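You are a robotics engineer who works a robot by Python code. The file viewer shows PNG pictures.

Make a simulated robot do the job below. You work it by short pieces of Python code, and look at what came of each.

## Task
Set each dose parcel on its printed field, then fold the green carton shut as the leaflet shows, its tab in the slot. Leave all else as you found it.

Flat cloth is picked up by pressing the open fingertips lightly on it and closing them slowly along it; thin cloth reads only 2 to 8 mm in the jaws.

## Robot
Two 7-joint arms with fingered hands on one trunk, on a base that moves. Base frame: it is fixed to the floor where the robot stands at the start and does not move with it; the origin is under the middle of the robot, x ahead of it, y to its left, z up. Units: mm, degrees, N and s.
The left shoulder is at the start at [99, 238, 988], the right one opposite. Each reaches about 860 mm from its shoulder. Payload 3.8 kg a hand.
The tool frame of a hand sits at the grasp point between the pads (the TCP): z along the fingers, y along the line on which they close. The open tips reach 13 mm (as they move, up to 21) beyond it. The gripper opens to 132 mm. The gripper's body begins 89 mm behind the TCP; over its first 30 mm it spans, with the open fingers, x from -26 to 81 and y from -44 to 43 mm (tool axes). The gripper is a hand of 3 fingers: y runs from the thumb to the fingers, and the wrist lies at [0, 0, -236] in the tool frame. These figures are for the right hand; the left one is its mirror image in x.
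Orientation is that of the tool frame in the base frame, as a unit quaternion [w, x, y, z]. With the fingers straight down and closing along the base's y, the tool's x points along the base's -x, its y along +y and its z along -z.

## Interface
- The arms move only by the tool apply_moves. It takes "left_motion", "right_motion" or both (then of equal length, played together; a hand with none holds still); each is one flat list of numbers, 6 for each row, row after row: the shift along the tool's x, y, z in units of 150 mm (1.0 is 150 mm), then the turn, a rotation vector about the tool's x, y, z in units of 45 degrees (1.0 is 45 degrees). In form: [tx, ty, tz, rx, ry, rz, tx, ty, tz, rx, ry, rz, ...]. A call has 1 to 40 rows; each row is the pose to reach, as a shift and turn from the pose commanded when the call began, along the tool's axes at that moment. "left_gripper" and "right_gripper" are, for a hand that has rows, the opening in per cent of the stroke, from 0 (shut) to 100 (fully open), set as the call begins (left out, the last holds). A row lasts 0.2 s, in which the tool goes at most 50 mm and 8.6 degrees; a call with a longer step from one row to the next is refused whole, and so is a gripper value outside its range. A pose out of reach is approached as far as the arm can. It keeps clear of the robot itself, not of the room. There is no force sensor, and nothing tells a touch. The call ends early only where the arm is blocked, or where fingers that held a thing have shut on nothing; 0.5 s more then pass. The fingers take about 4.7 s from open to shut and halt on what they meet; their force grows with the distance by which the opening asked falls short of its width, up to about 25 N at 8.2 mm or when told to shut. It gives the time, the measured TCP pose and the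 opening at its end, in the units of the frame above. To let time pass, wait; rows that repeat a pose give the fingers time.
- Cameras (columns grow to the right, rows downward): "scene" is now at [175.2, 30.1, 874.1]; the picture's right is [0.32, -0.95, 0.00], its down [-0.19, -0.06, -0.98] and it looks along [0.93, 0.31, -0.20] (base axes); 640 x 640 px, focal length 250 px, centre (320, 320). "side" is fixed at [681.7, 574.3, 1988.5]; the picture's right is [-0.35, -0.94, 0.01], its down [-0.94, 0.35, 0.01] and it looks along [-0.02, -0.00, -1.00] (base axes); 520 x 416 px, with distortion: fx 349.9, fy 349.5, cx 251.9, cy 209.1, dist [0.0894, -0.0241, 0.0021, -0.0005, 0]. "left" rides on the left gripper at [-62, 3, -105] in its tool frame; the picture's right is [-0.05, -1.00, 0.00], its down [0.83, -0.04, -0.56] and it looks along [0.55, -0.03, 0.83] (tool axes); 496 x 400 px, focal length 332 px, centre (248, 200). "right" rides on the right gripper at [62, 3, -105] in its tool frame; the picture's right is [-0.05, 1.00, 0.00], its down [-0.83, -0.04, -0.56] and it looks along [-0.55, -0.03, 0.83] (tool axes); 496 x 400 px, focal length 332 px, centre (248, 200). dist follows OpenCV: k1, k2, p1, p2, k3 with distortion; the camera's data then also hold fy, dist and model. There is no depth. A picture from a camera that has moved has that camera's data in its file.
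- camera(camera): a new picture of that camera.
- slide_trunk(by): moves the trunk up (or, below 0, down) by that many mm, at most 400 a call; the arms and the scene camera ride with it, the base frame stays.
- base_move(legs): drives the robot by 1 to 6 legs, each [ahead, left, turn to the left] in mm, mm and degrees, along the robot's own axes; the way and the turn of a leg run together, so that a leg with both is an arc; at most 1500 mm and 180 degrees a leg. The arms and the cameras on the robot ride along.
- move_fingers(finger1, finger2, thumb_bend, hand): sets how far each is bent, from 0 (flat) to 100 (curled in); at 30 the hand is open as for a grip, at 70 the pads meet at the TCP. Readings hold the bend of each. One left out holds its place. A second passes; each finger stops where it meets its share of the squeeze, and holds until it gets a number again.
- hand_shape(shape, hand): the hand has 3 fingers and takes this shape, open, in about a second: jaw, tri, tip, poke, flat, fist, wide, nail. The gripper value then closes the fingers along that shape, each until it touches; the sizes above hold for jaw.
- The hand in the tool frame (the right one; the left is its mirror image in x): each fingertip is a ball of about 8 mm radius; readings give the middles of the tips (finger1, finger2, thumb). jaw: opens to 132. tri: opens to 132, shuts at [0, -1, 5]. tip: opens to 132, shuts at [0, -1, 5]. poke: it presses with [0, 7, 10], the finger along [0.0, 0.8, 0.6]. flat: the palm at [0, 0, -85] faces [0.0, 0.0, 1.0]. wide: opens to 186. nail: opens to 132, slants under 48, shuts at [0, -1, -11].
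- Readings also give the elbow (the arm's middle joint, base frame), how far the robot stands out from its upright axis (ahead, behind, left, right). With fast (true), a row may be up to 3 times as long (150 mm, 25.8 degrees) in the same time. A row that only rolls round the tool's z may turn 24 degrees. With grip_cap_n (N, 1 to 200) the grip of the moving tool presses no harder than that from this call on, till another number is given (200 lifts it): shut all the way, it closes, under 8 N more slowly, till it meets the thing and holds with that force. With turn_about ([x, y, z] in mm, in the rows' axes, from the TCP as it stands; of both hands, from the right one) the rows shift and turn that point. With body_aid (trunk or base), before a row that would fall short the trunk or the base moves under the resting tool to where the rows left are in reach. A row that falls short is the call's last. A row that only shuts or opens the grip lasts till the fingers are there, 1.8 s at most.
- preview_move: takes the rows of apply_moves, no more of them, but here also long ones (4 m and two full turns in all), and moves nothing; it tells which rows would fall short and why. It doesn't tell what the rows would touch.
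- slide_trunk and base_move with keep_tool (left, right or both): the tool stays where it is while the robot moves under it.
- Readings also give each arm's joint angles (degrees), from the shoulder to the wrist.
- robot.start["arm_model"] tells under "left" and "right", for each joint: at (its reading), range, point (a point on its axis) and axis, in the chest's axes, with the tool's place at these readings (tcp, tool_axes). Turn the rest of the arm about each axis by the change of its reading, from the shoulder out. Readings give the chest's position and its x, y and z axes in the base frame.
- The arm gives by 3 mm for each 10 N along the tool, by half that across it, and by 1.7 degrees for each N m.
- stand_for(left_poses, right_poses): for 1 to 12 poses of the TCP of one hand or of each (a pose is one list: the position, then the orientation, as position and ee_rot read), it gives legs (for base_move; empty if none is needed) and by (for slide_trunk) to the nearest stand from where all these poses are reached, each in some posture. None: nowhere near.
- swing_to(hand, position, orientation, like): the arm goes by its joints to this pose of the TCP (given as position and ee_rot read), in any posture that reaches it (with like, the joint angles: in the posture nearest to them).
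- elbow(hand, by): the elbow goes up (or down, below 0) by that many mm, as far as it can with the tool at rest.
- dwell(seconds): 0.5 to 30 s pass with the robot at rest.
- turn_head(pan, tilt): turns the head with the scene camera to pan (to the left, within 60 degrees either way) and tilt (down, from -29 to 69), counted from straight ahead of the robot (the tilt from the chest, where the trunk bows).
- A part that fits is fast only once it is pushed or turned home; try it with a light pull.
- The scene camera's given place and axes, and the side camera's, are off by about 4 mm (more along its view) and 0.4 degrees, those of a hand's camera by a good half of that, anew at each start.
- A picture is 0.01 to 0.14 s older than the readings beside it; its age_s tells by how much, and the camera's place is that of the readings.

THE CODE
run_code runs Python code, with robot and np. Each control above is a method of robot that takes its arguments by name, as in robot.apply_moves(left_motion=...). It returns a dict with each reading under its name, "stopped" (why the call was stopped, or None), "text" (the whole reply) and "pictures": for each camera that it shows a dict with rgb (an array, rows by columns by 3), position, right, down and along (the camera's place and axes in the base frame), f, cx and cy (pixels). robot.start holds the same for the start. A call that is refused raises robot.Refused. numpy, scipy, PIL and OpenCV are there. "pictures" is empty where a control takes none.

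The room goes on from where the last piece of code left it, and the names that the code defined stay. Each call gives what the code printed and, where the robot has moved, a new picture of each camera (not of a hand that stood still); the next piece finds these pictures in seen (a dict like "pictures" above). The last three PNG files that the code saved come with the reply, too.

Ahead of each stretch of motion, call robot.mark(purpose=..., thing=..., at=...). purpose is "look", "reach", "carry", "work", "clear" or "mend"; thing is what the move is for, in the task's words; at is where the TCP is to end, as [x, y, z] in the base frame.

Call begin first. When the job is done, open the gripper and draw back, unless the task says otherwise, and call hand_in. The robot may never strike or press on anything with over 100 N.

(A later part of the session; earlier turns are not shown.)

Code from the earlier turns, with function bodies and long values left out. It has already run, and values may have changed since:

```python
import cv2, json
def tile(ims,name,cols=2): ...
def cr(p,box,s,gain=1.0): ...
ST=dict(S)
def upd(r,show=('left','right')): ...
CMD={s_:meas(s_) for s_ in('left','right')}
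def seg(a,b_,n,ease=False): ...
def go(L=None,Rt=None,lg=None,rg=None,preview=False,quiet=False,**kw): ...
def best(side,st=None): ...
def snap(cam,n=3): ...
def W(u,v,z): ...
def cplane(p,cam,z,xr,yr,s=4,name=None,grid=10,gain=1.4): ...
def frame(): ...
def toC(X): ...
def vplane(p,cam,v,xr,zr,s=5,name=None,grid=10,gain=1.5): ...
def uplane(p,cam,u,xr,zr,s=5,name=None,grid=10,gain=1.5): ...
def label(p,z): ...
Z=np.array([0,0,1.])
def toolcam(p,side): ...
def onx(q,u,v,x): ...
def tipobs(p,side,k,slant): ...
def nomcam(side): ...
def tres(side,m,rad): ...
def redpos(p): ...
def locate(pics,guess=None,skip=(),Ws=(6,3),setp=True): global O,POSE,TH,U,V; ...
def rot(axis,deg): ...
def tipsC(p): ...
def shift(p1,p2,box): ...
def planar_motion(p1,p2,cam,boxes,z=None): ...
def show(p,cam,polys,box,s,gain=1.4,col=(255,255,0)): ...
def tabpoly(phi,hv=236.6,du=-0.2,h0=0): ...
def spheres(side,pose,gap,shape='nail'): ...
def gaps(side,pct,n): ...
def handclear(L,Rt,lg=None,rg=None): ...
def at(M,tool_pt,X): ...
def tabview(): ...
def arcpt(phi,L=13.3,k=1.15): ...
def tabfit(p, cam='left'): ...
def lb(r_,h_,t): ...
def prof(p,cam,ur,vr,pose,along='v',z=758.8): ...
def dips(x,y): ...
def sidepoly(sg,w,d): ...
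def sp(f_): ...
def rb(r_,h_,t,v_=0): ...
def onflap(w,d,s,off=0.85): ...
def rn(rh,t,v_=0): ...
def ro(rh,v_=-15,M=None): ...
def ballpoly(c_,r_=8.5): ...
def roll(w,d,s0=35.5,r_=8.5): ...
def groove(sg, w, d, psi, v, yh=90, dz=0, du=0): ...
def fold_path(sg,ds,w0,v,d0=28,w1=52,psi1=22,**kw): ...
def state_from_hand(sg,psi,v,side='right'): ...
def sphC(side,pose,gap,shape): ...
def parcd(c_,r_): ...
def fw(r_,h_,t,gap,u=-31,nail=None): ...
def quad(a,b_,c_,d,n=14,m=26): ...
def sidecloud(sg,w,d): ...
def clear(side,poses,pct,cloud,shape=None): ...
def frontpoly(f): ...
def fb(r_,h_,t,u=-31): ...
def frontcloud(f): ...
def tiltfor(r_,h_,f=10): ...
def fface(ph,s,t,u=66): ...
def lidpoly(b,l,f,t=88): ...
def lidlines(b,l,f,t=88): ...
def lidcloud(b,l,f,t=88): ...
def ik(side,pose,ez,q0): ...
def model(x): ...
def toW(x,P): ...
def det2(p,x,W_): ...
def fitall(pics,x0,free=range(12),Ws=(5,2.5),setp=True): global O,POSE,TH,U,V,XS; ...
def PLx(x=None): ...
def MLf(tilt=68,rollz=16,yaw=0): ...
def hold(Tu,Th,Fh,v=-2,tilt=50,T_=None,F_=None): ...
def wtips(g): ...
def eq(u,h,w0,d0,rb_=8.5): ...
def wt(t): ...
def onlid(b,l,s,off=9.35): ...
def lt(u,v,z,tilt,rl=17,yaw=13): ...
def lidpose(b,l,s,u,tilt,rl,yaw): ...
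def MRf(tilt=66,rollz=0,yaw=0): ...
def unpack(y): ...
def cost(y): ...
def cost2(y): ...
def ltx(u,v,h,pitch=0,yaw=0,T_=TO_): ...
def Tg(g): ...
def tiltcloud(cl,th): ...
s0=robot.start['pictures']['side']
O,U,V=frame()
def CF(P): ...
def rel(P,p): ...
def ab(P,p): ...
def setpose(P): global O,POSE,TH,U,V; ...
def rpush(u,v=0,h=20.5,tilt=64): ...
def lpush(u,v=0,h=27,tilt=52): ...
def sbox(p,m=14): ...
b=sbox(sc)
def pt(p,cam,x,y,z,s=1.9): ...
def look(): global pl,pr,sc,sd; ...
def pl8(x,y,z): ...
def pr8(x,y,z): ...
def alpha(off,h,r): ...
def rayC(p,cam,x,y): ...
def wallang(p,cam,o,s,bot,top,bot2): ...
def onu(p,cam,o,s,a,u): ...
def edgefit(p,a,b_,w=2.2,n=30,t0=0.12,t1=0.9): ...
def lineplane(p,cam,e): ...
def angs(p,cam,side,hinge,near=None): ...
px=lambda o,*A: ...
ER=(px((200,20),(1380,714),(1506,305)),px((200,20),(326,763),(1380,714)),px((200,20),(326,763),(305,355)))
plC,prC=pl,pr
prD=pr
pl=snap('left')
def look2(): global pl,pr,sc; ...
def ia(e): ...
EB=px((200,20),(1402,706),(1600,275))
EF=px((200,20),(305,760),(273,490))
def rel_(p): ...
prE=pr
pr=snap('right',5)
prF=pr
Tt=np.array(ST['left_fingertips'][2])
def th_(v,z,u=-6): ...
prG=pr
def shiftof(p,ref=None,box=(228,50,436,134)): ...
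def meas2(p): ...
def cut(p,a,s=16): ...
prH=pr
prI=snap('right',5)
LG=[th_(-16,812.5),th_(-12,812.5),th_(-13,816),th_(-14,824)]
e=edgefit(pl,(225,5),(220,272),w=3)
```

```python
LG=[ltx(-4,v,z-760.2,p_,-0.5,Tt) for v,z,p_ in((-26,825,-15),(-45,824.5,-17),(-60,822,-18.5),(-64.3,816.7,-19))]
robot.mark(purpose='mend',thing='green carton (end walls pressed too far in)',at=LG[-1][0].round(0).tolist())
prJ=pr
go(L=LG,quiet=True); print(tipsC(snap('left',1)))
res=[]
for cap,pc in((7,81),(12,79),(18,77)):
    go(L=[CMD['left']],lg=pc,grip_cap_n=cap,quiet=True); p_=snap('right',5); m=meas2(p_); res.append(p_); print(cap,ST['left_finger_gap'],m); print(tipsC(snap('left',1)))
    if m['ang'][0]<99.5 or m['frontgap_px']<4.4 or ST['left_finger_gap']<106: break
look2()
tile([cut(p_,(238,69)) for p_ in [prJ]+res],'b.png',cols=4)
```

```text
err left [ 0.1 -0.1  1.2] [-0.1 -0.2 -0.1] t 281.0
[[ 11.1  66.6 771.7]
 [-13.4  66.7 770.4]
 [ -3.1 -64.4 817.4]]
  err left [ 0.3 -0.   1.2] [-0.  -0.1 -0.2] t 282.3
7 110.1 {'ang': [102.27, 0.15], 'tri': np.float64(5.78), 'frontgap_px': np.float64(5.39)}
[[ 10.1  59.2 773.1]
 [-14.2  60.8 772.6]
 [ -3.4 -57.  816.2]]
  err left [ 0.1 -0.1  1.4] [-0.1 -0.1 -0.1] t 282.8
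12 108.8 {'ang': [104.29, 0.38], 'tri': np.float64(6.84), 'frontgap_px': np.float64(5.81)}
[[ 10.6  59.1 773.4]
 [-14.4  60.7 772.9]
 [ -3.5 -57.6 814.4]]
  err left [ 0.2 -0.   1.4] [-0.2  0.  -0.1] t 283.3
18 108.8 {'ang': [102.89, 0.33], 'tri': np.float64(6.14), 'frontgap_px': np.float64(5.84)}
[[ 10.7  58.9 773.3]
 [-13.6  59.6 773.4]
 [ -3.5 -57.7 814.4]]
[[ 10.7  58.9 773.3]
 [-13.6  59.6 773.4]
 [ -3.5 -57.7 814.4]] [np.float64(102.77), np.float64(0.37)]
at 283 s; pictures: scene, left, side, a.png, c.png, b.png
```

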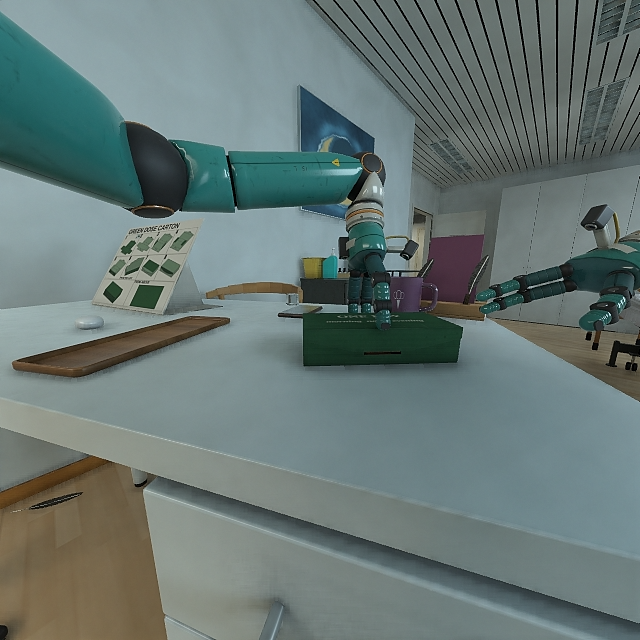

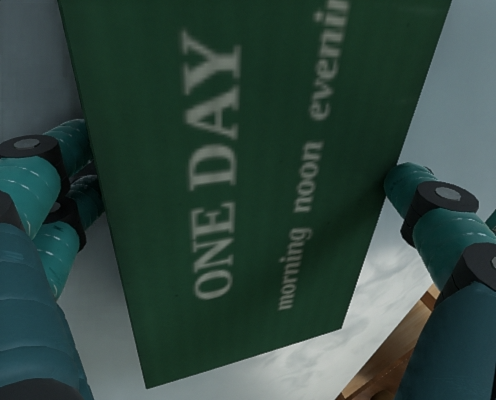

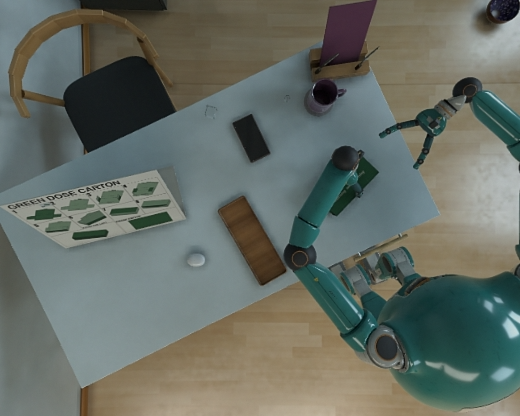

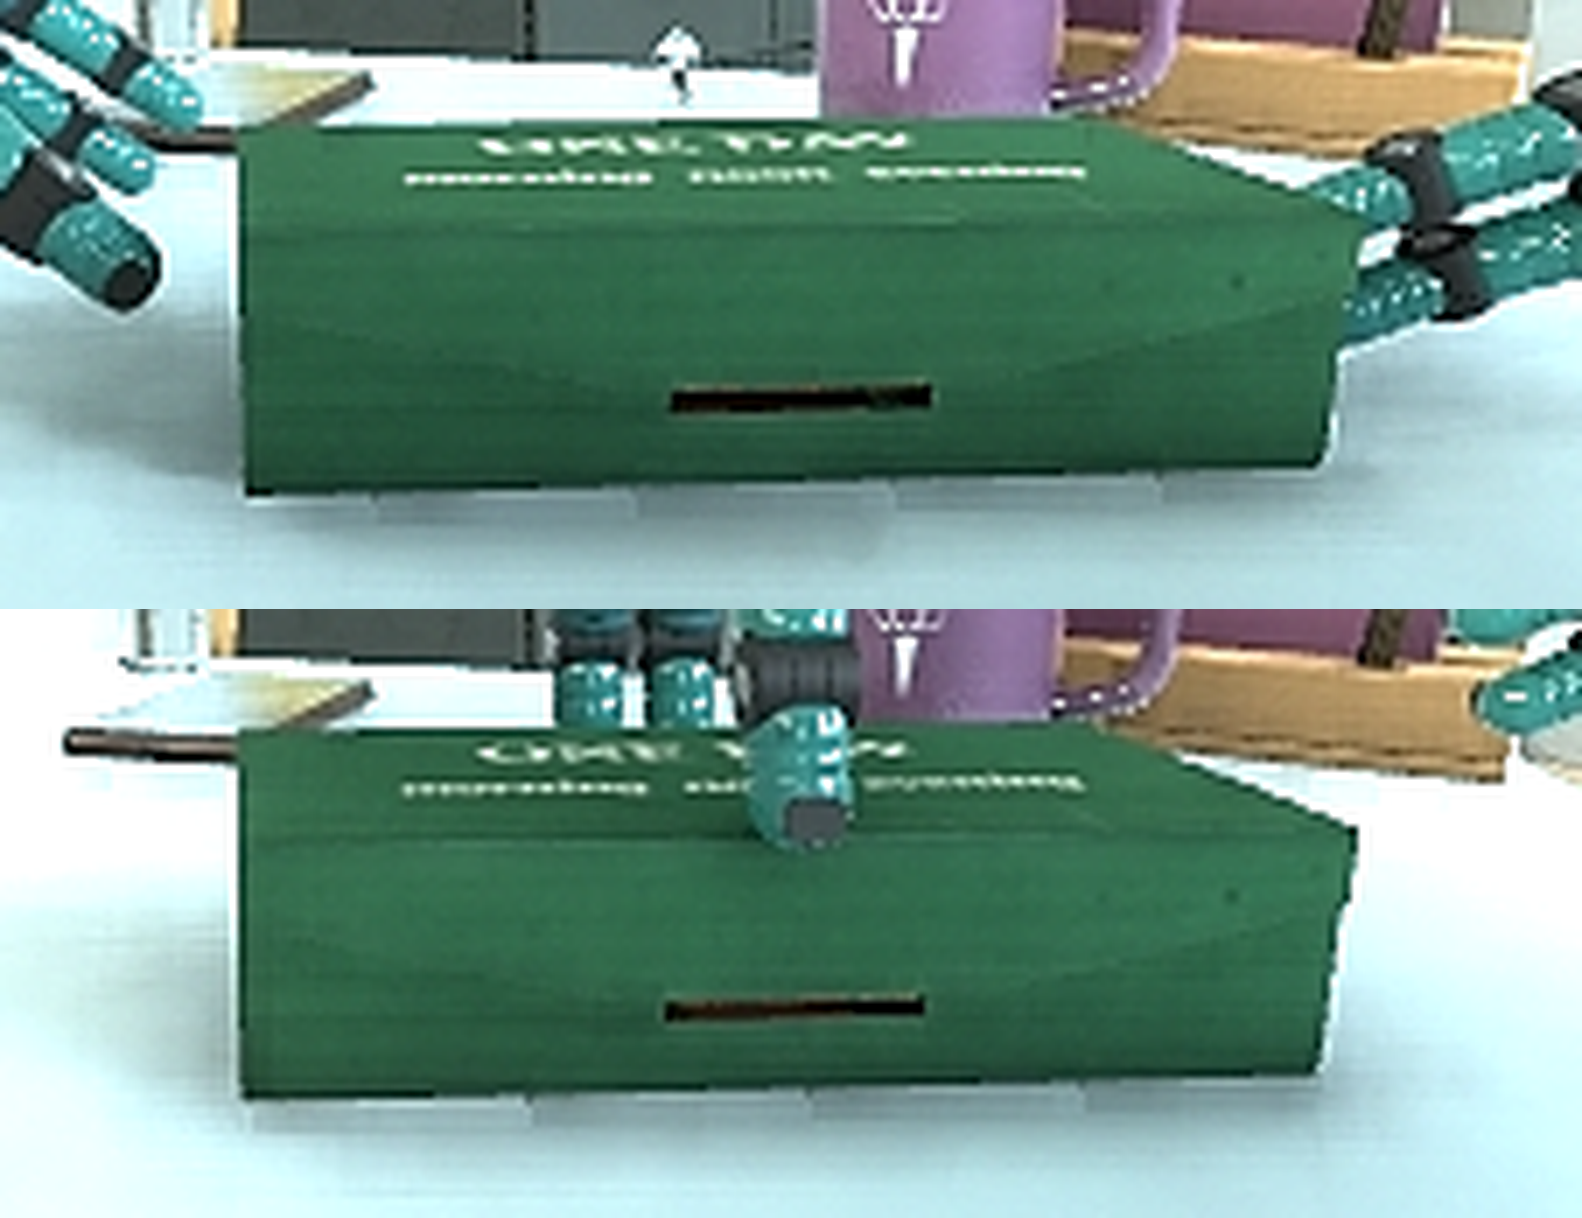

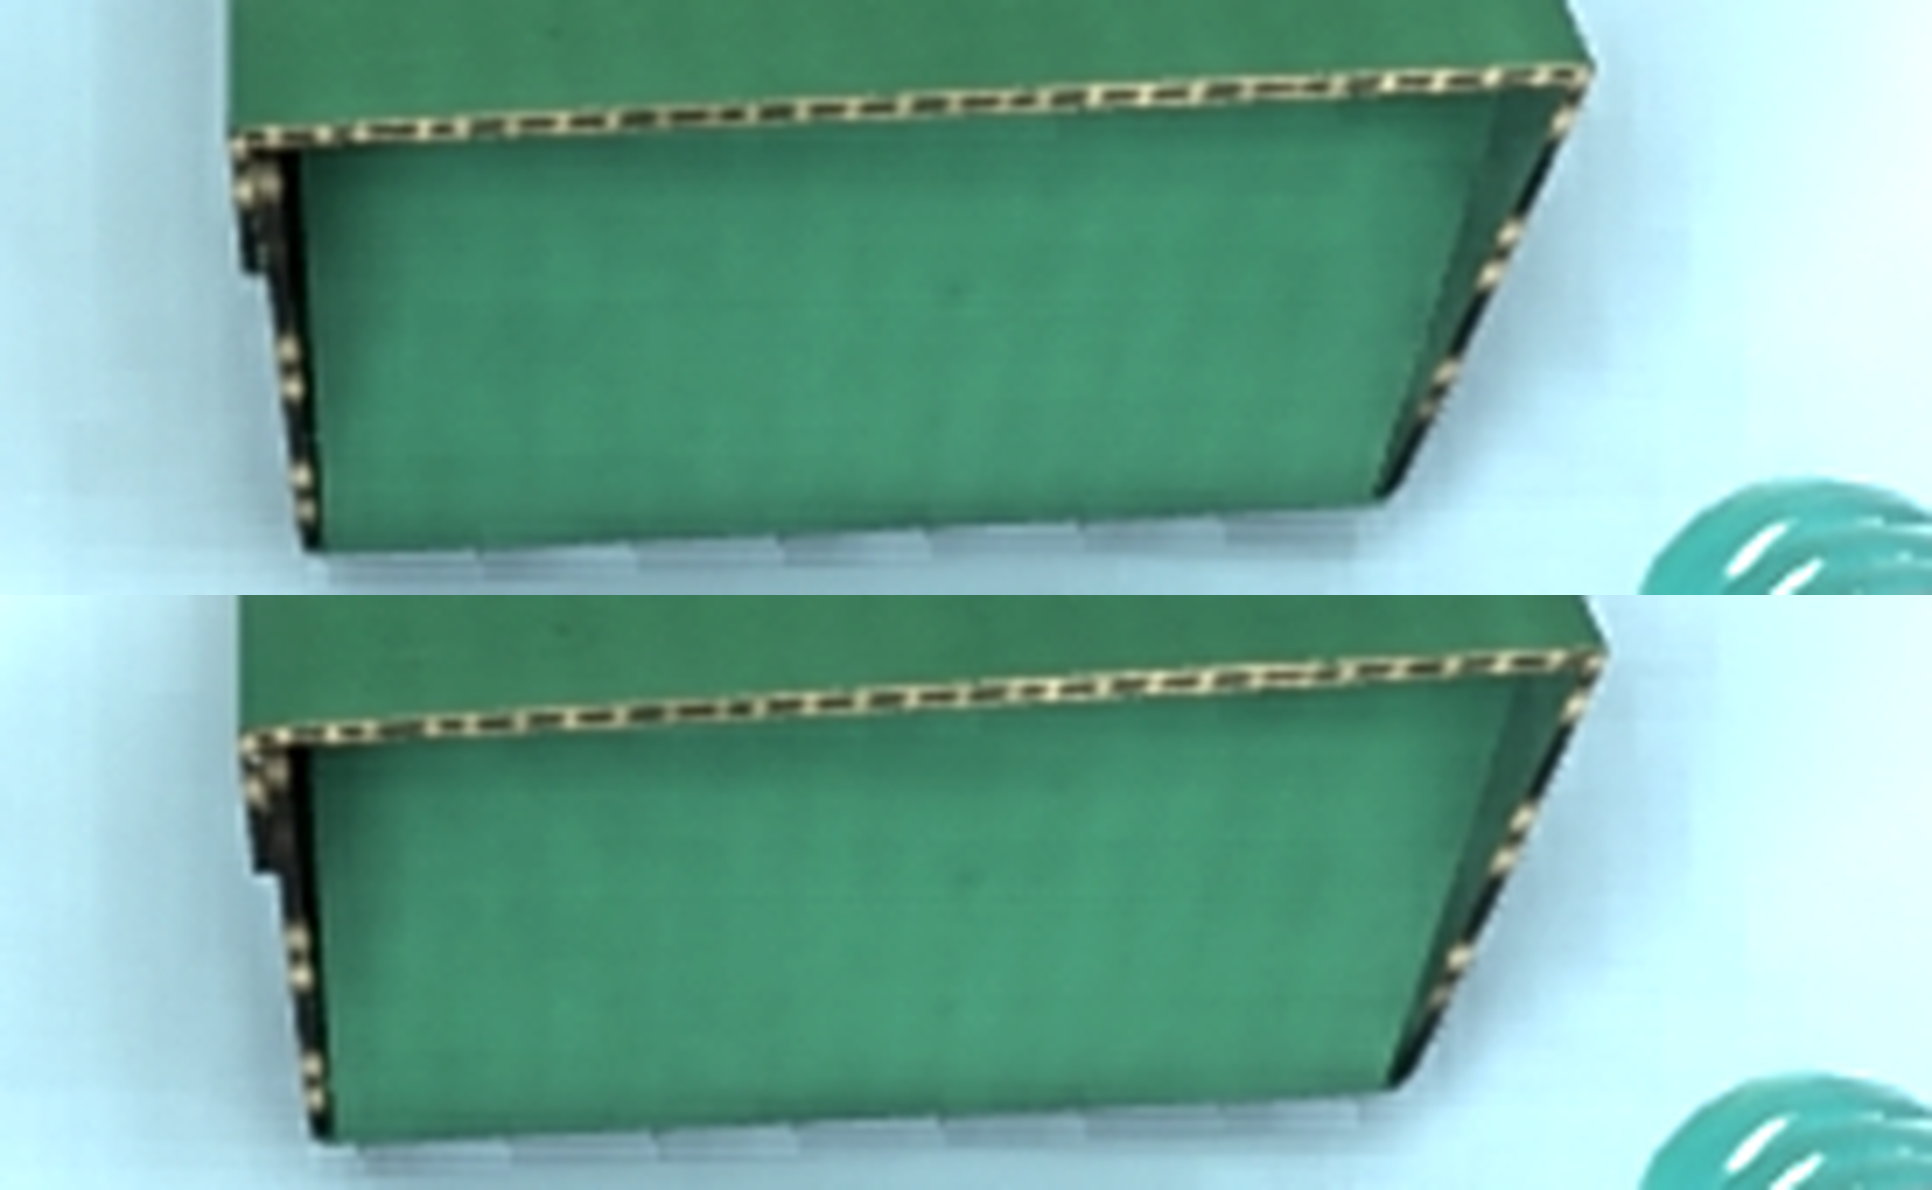

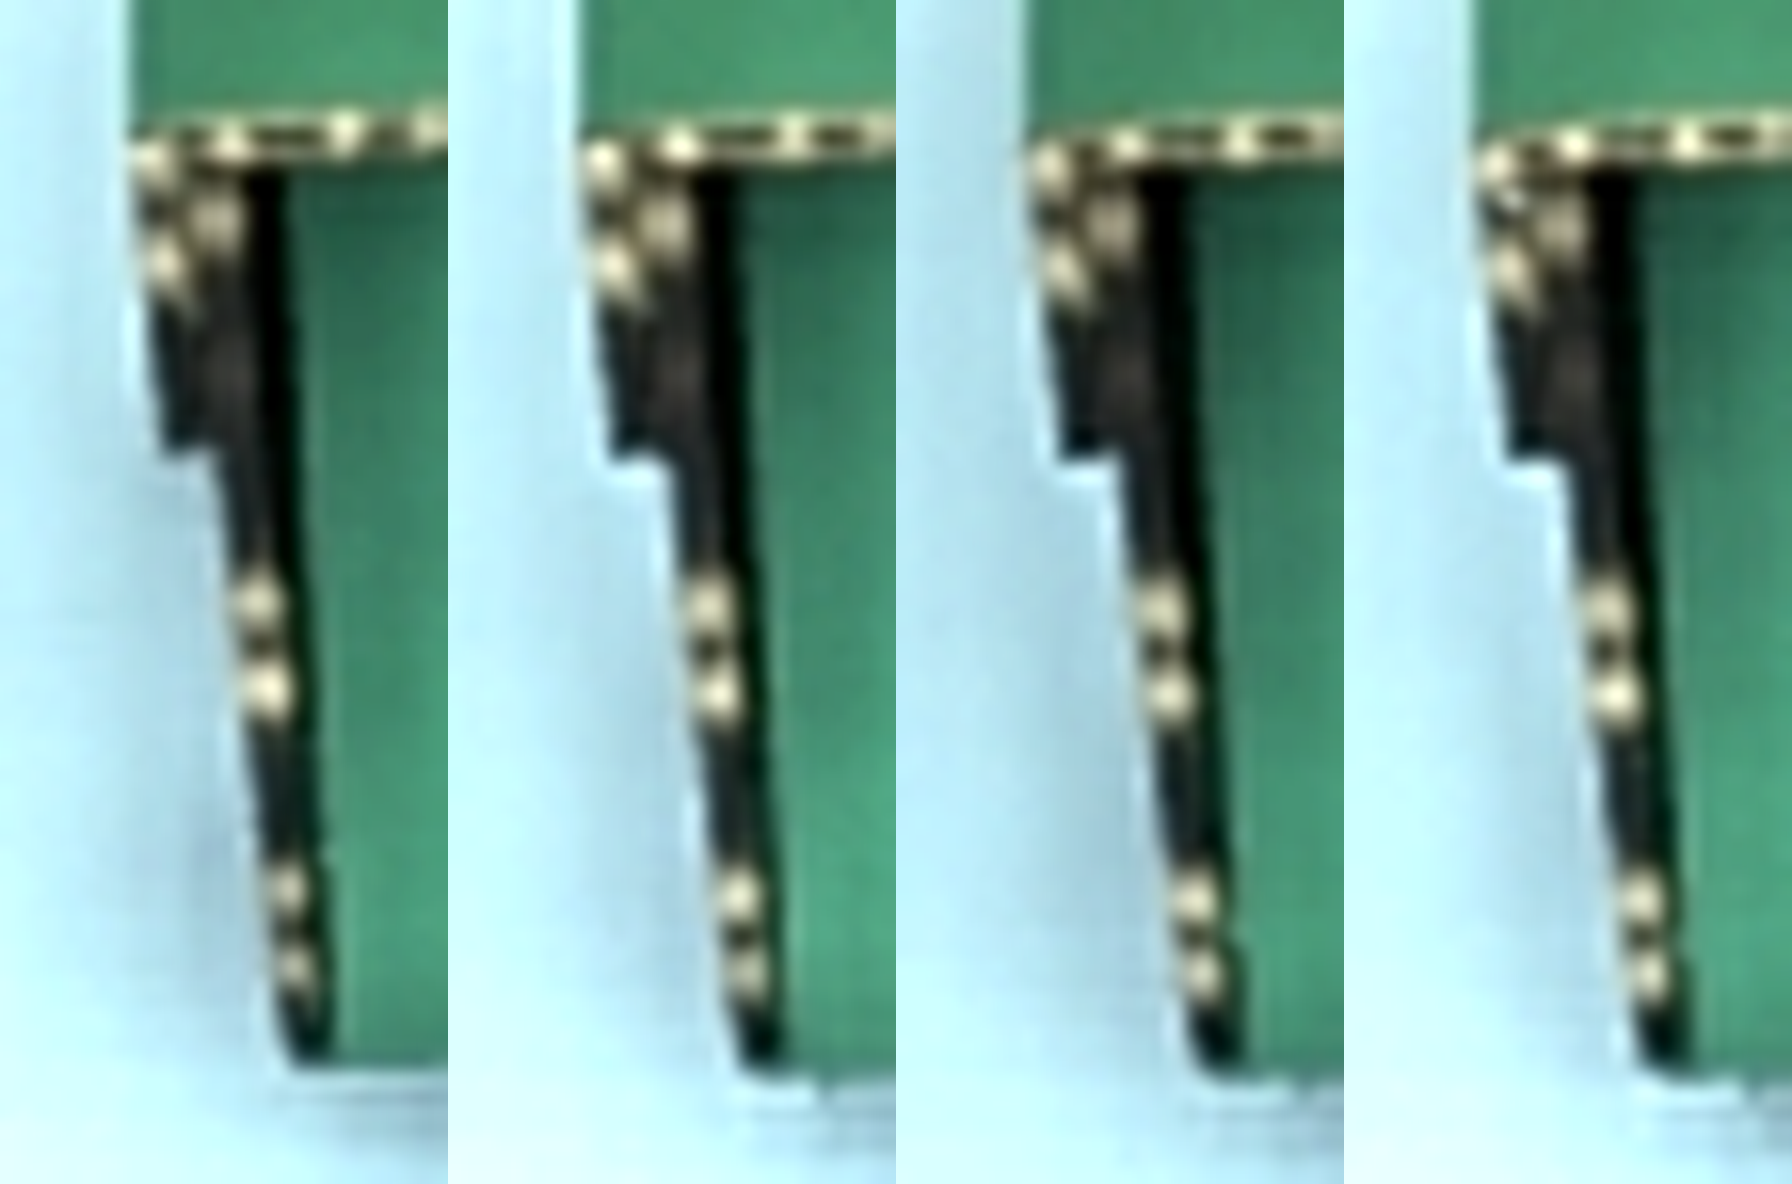

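```python
c0=CMD['left']
go(L=[(c0[0]-d*Z,c0[1]) for d in(2,4,4.2)],lg=73,grip_cap_n=22)
look2(); print(meas2(pr)); prK=pr
tile([cut(p_,(238,69)) for p_ in [prJ,res[-1],pr]],'b.png',cols=4)
```

```text
left [640.7, 247.9, 797.4] [-0.086, 0.52, 0.838, -0.143] gap 106.8 tips [[-12.4, 61.5, 5.0], [12.2, 61.1, 4.7], [0.1, -63.2, 4.2]] q [111.7, 46.5, -63.5, 75.4, -76.2, 100.9, -101.2]
  err left [ 0.7 -0.1  3.8] [-0.3  0.1 -0.1] t 284.2
[[ 10.7  59.8 772.2]
 [-13.9  59.7 772.5]
 [ -3.3 -57.6 813.8]] [np.float64(102.66), np.float64(0.48)]
{'ang': [103.01, 0.43], 'tri': np.float64(6.48), 'frontgap_px': np.float64(5.81)}
at 284 s; pictures: scene, side, a.png, c.png, b.png
```

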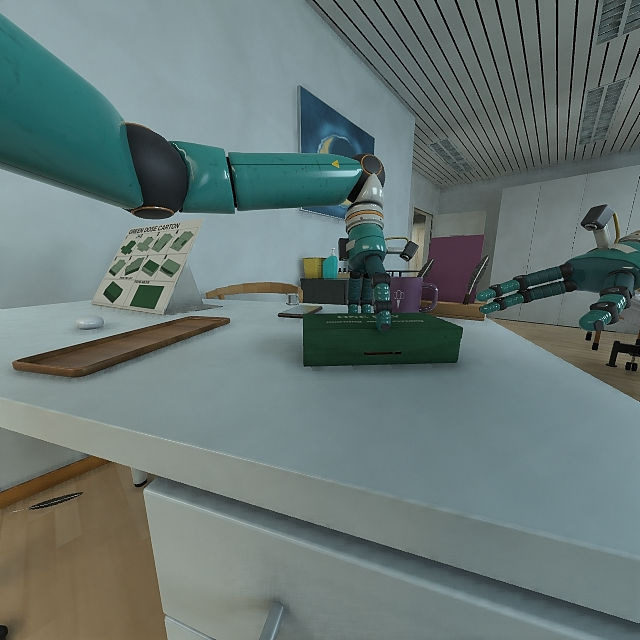

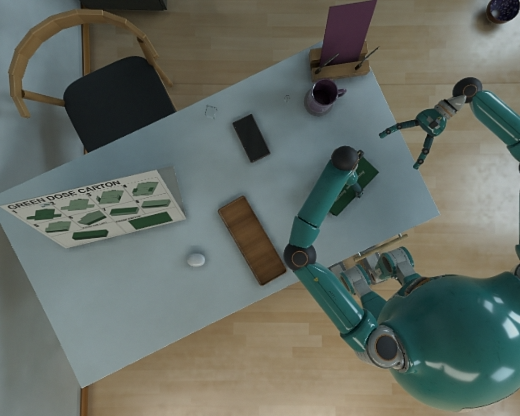

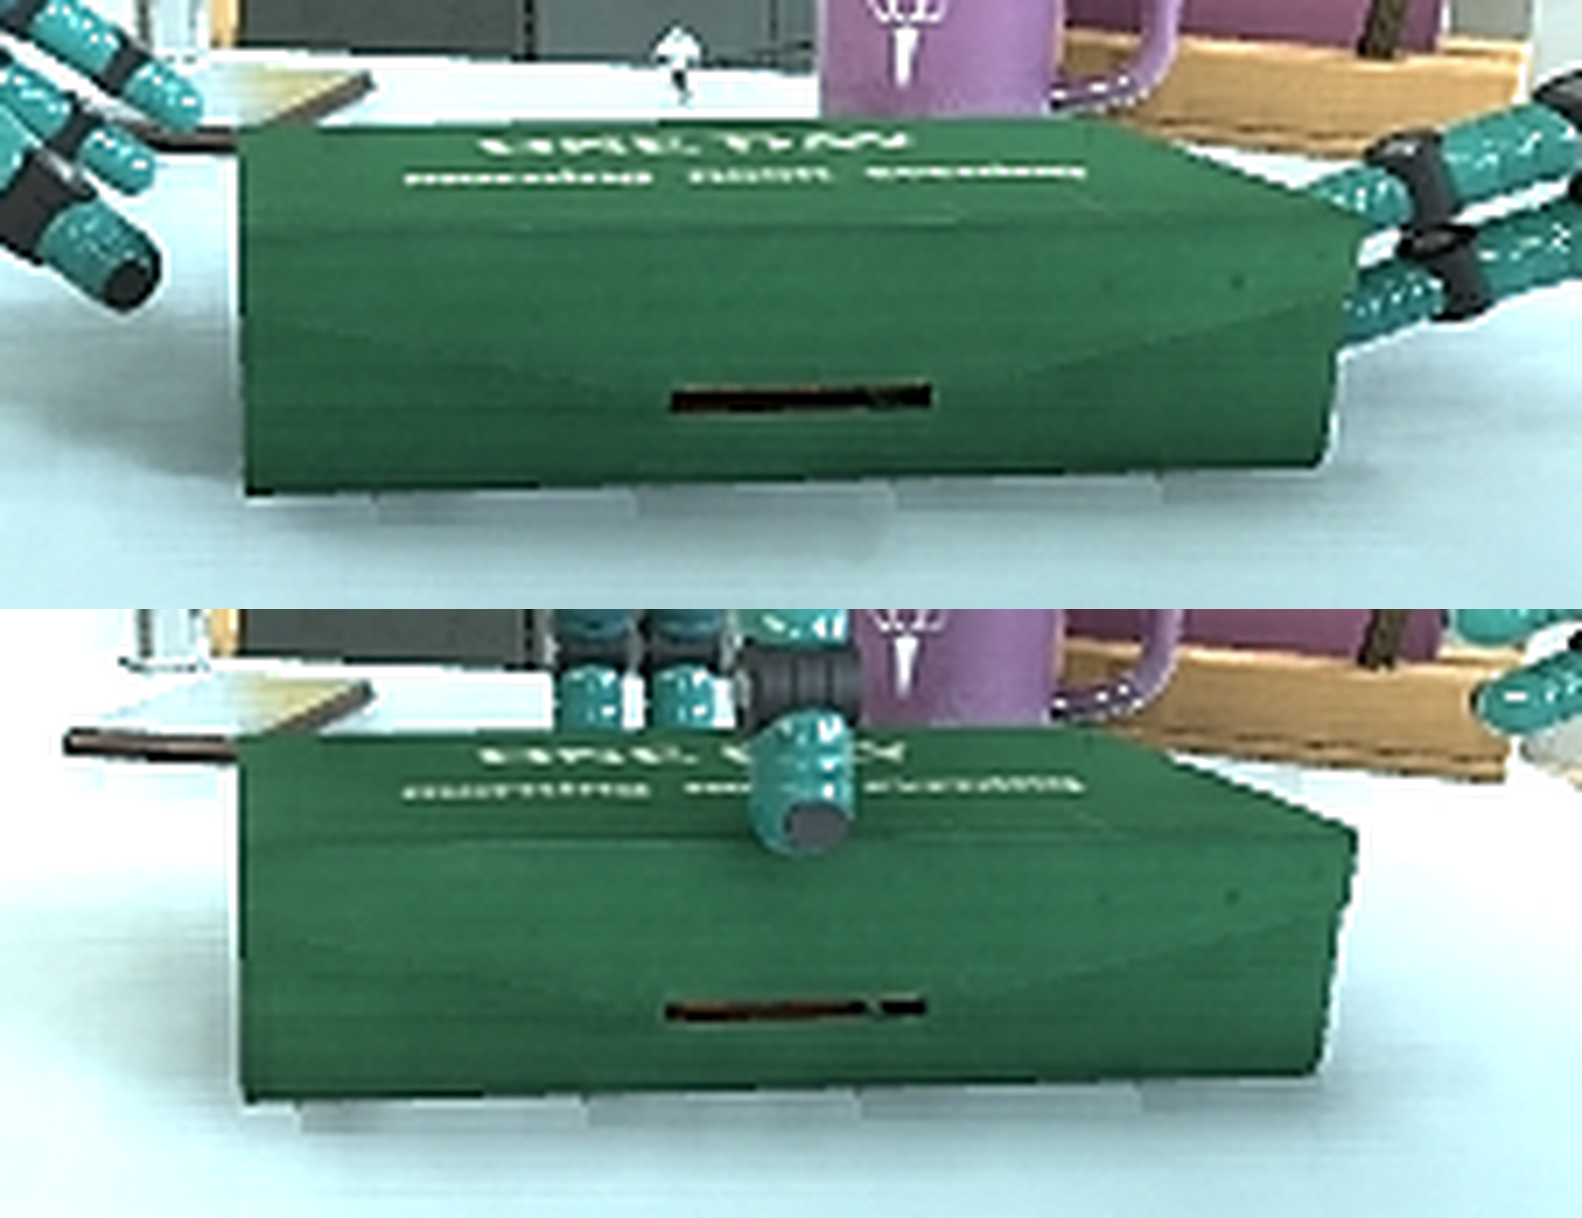

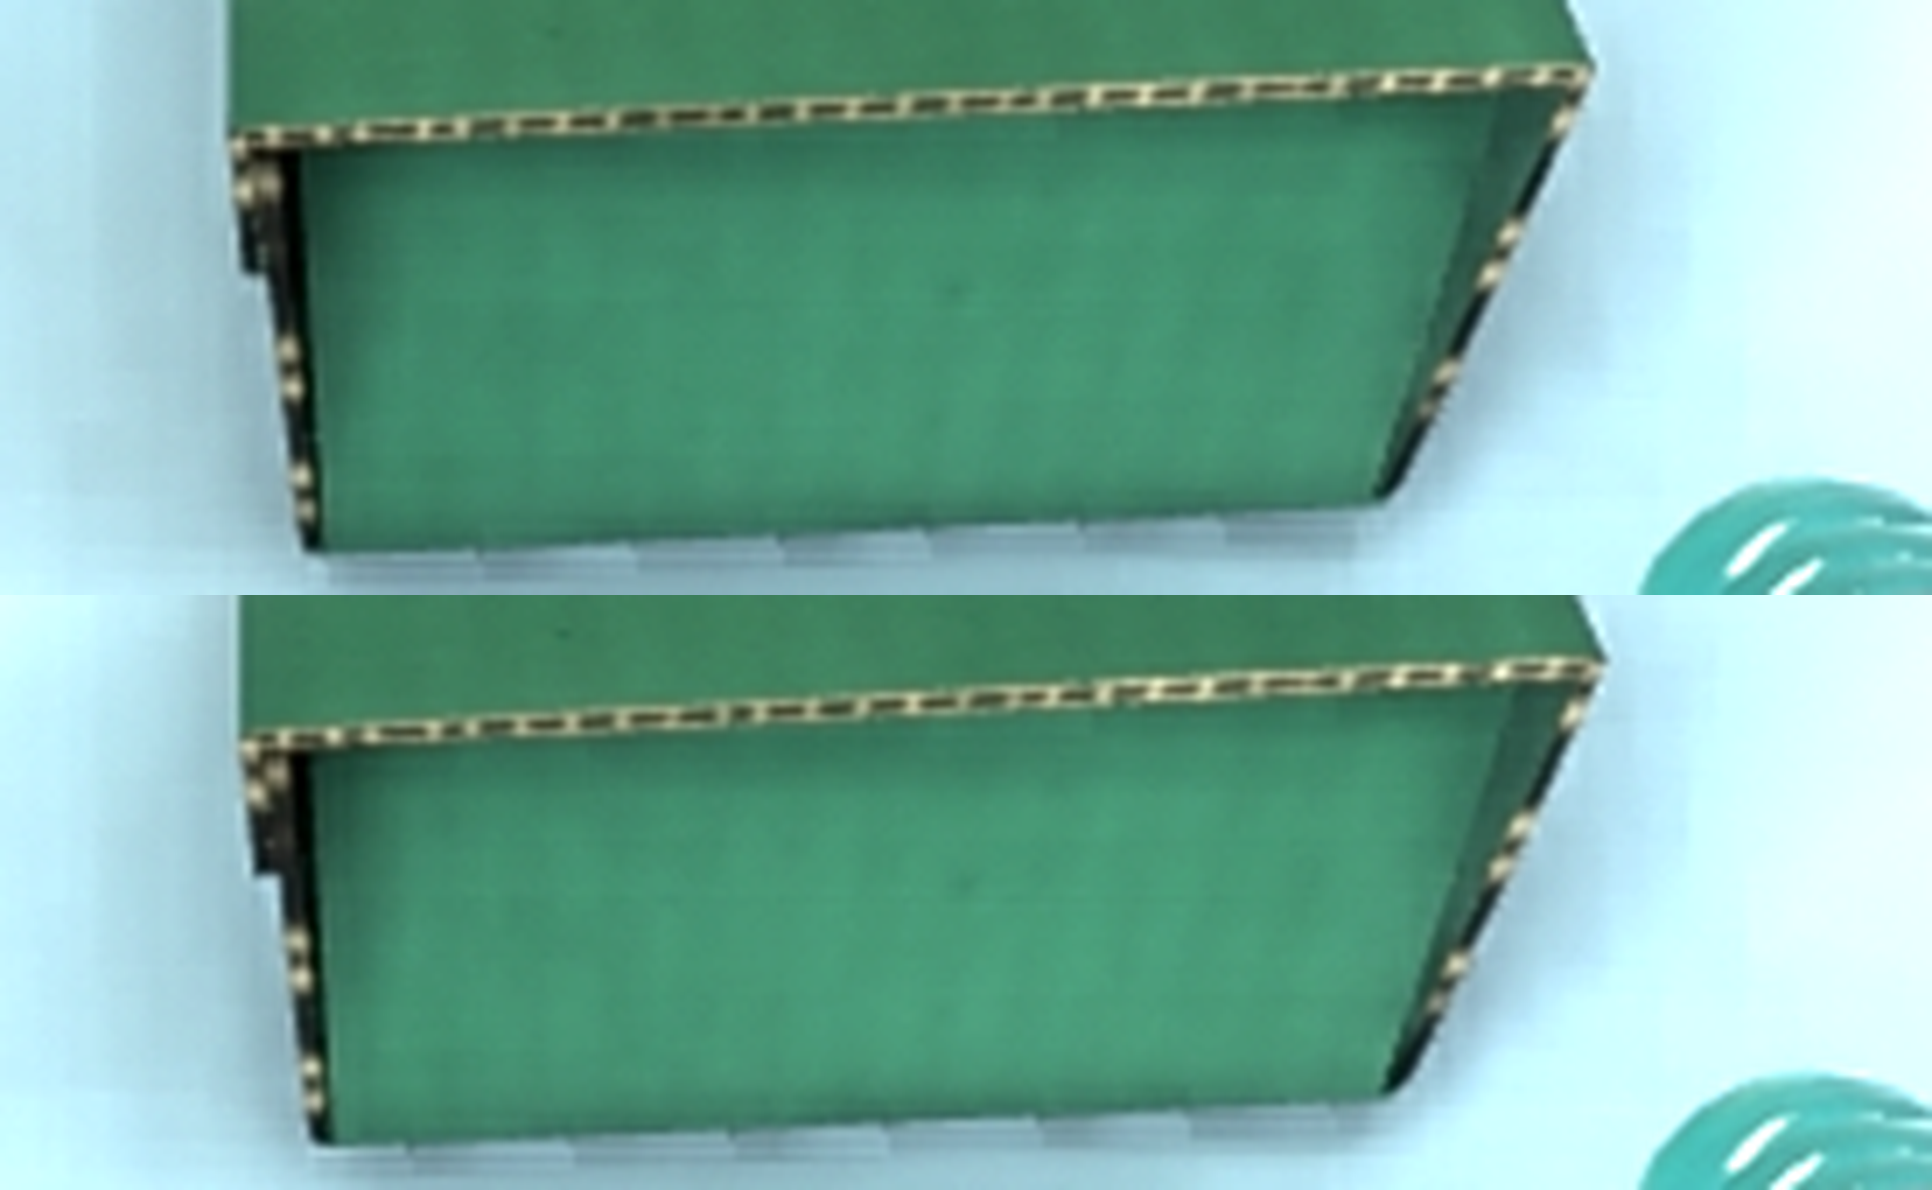

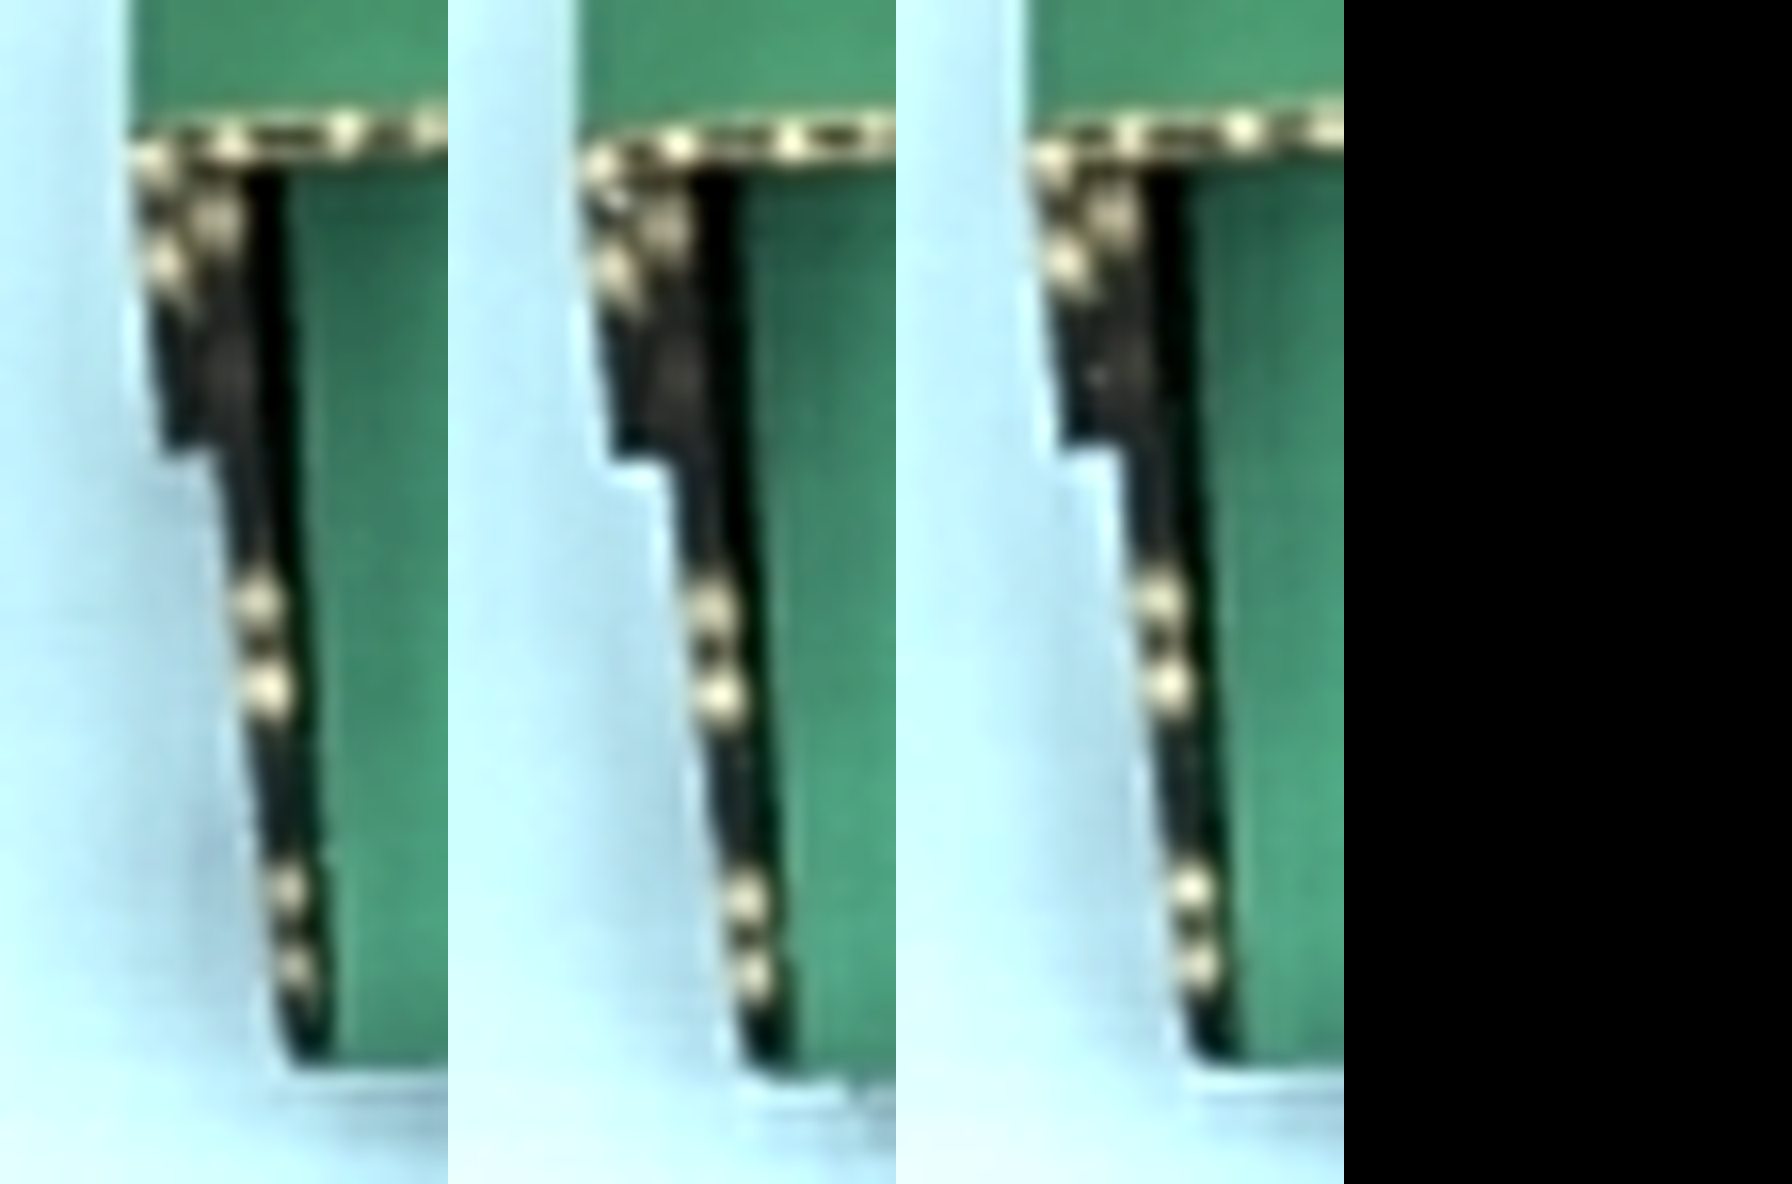

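```python
c0=CMD['left']; r0=CMD['right']
LH=[(c0[0]+d*Z+v*V,c0[1]) for d,v in((3,0),(5,0),(8,0.5),(18,2.5),(40,6))]
endL=(c0[0]+165*Z+10*V-110*U,MLf(18,0,0))
LH+=seg(LH[-1],(c0[0]+80*Z+10*V-10*U,c0[1]),1); LH+=seg(LH[-1],endL,4)
RH=[r0]*4+seg(r0,(r0[0]+85*Z+20*U,r0[1]),6,True)
cloud=np.r_[lidcloud(90,90,90),frontcloud(89)]+[0,1,0]
clear('left',LH,100,cloud); go(L=LH,Rt=RH,preview=True)
robot.mark(purpose='clear',thing='green carton',at=endL[0].round(0).tolist())
go(L=LH,Rt=RH,lg=100)
upd(robot.dwell(seconds=2),show=())
sc=snap('scene',5); sd=snap('side'); pl=snap('left'); pr=snap('right')
tile([cr(s0,(0,0,520,416),1.8,1.2),cr(sd,(0,0,520,416),1.8,1.2)],'a.png')
tile([cr(sc,tuple(b),7,2.0)],'b.png',cols=1)
```

```text
0: p16 c-1.7thdT z4 | 1: p19 c2.2thdT z5 | 2: p22 c6.6thdT z7 | 3: p27 c11.5f1dT z16 | 4: p38 c17.2f1dT z38 | 5: p66 c38.6f1dT z78 | 6: p88 c61.8f2dT z104 | 7: p112 c86.6f2dT z130 | 8: p138 c112.0f2dT z157 | 9: p163 c137.8thdT z183
10 rows: every row is in reach
left fingertips at the last pose, as now bent (base frame): [[660.0, 367.0, 957.0], [650.0, 387.0, 949.0], [544.0, 321.0, 954.0]]
right fingertips at the last pose, as now bent (base frame): [[754.0, 75.0, 923.0], [759.0, 66.0, 901.0], [622.0, 2.0, 912.0]]
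left [597.9, 351.9, 959.6] [0.136, 0.516, 0.842, -0.082] gap 131.1 tips [[-11.9, 74.5, 5.3], [11.3, 74.1, 6.0], [0.3, -75.1, 4.6]] q [120.5, 82.3, -57.1, 107.9, -68.4, 90.2, -97.8]
right [691.9, 32.7, 912.9] [-0.452, 0.445, 0.721, 0.279] gap 132.7 tips [[13.1, 74.8, 5.1], [-12.4, 74.9, 4.8], [0.0, -76.6, 3.4]] q [104.0, 60.9, -55.2, 58.3, 145.6, -96.1, 5.0]
  err left [-1.1  1.3  1. ] [-0.2 -0.2  0. ] t 286.7
  err right [ 0.6  0.1 -0.4] [ 0.2  0.1 -0.1] t 286.7
at 289 s; pictures: scene, right, left, side, a.png, b.png
```

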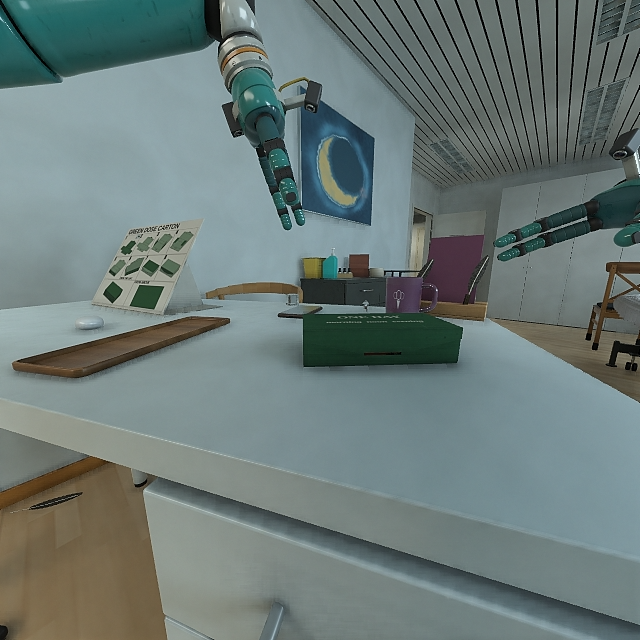

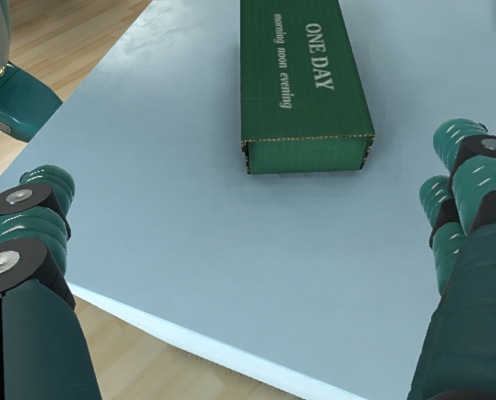

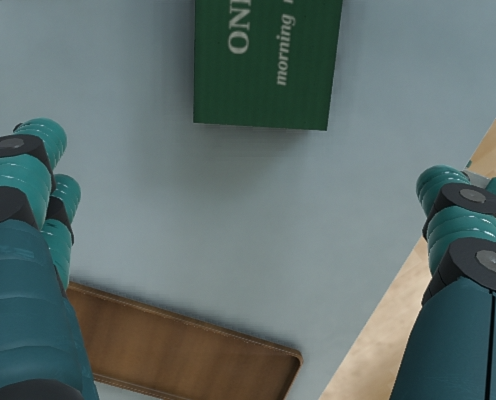

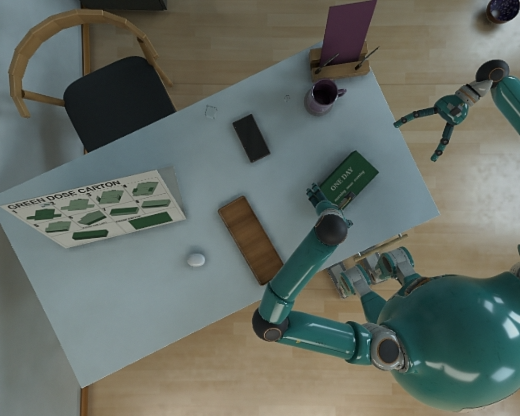

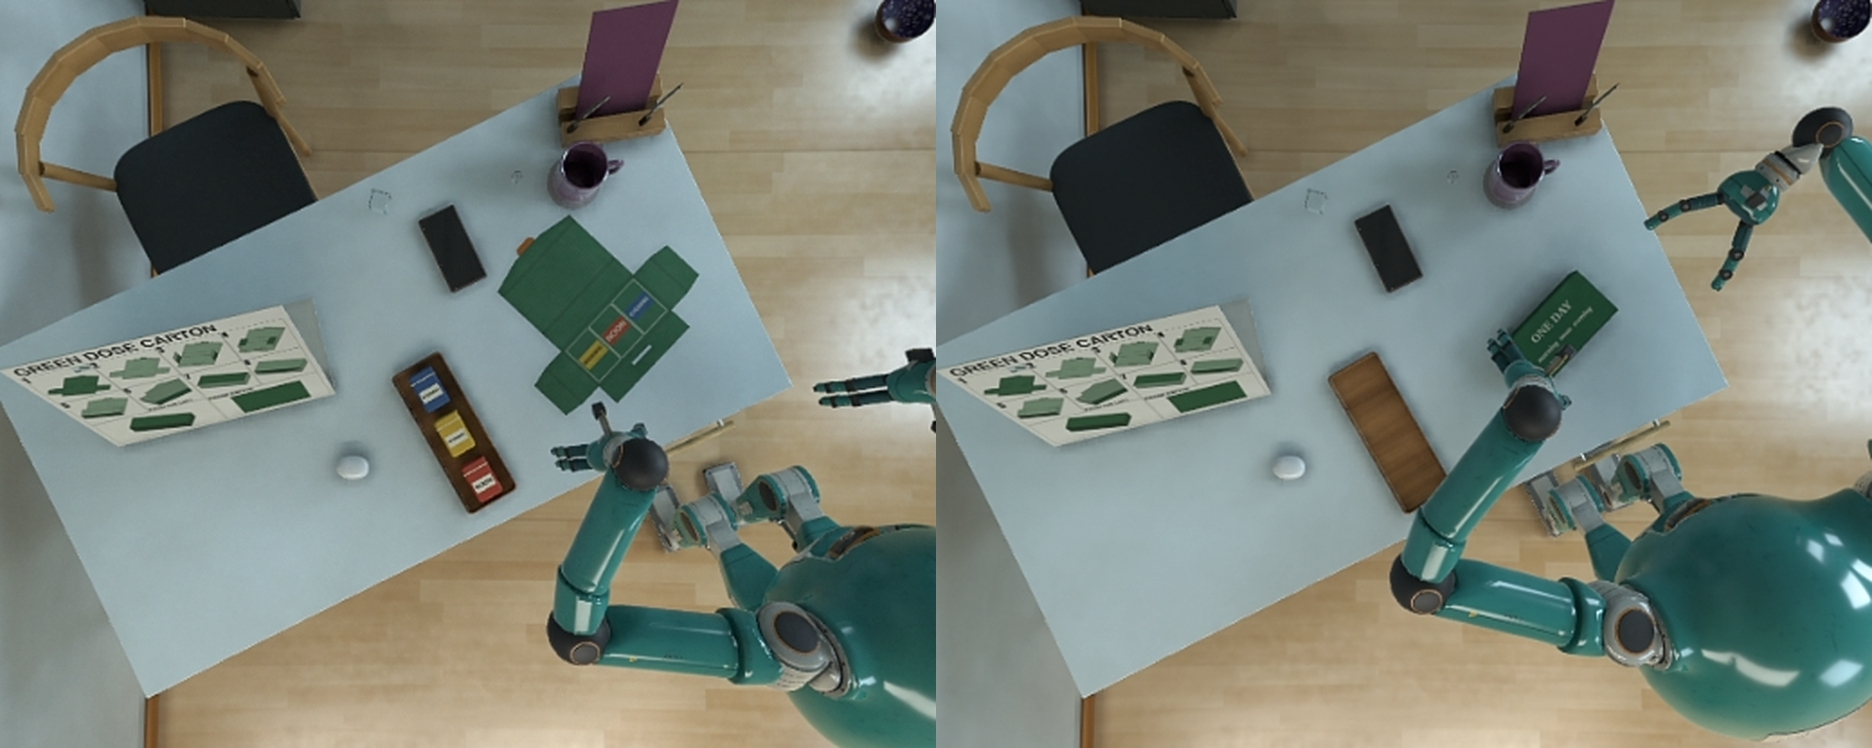

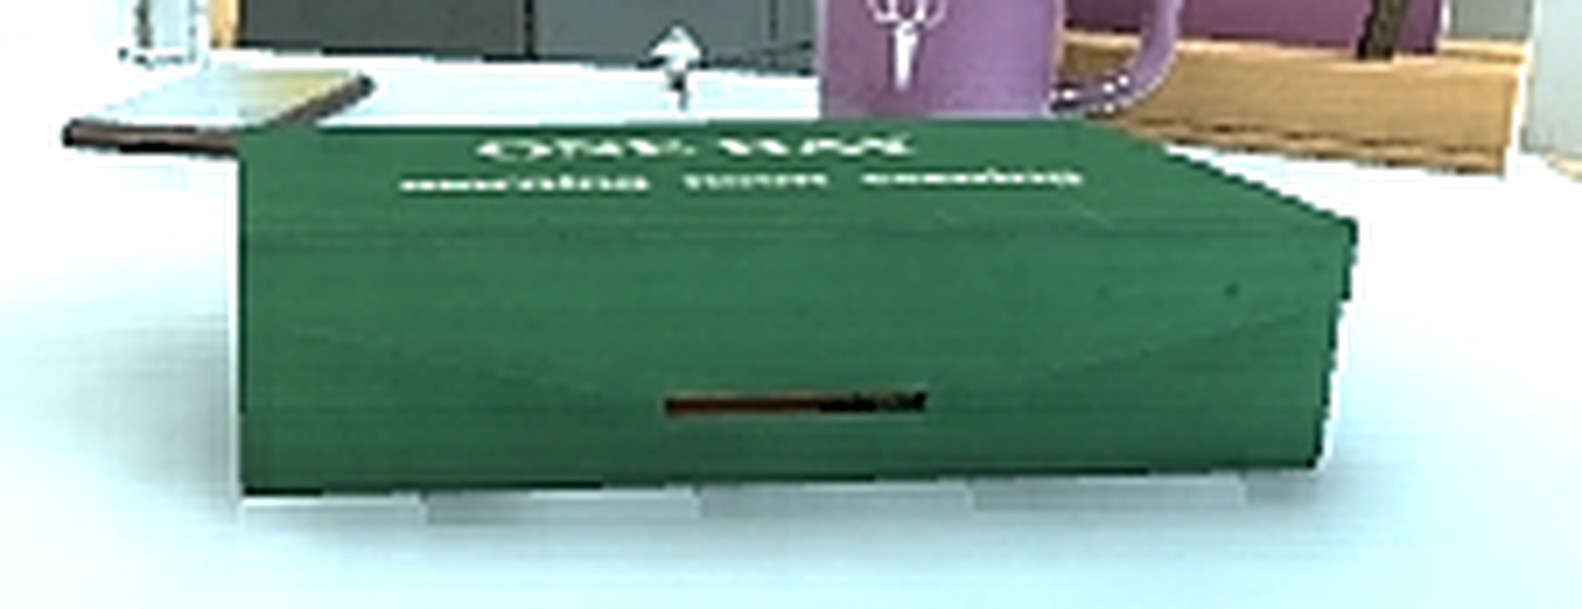

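Request:
hand_in()

```text
Handed in.
```

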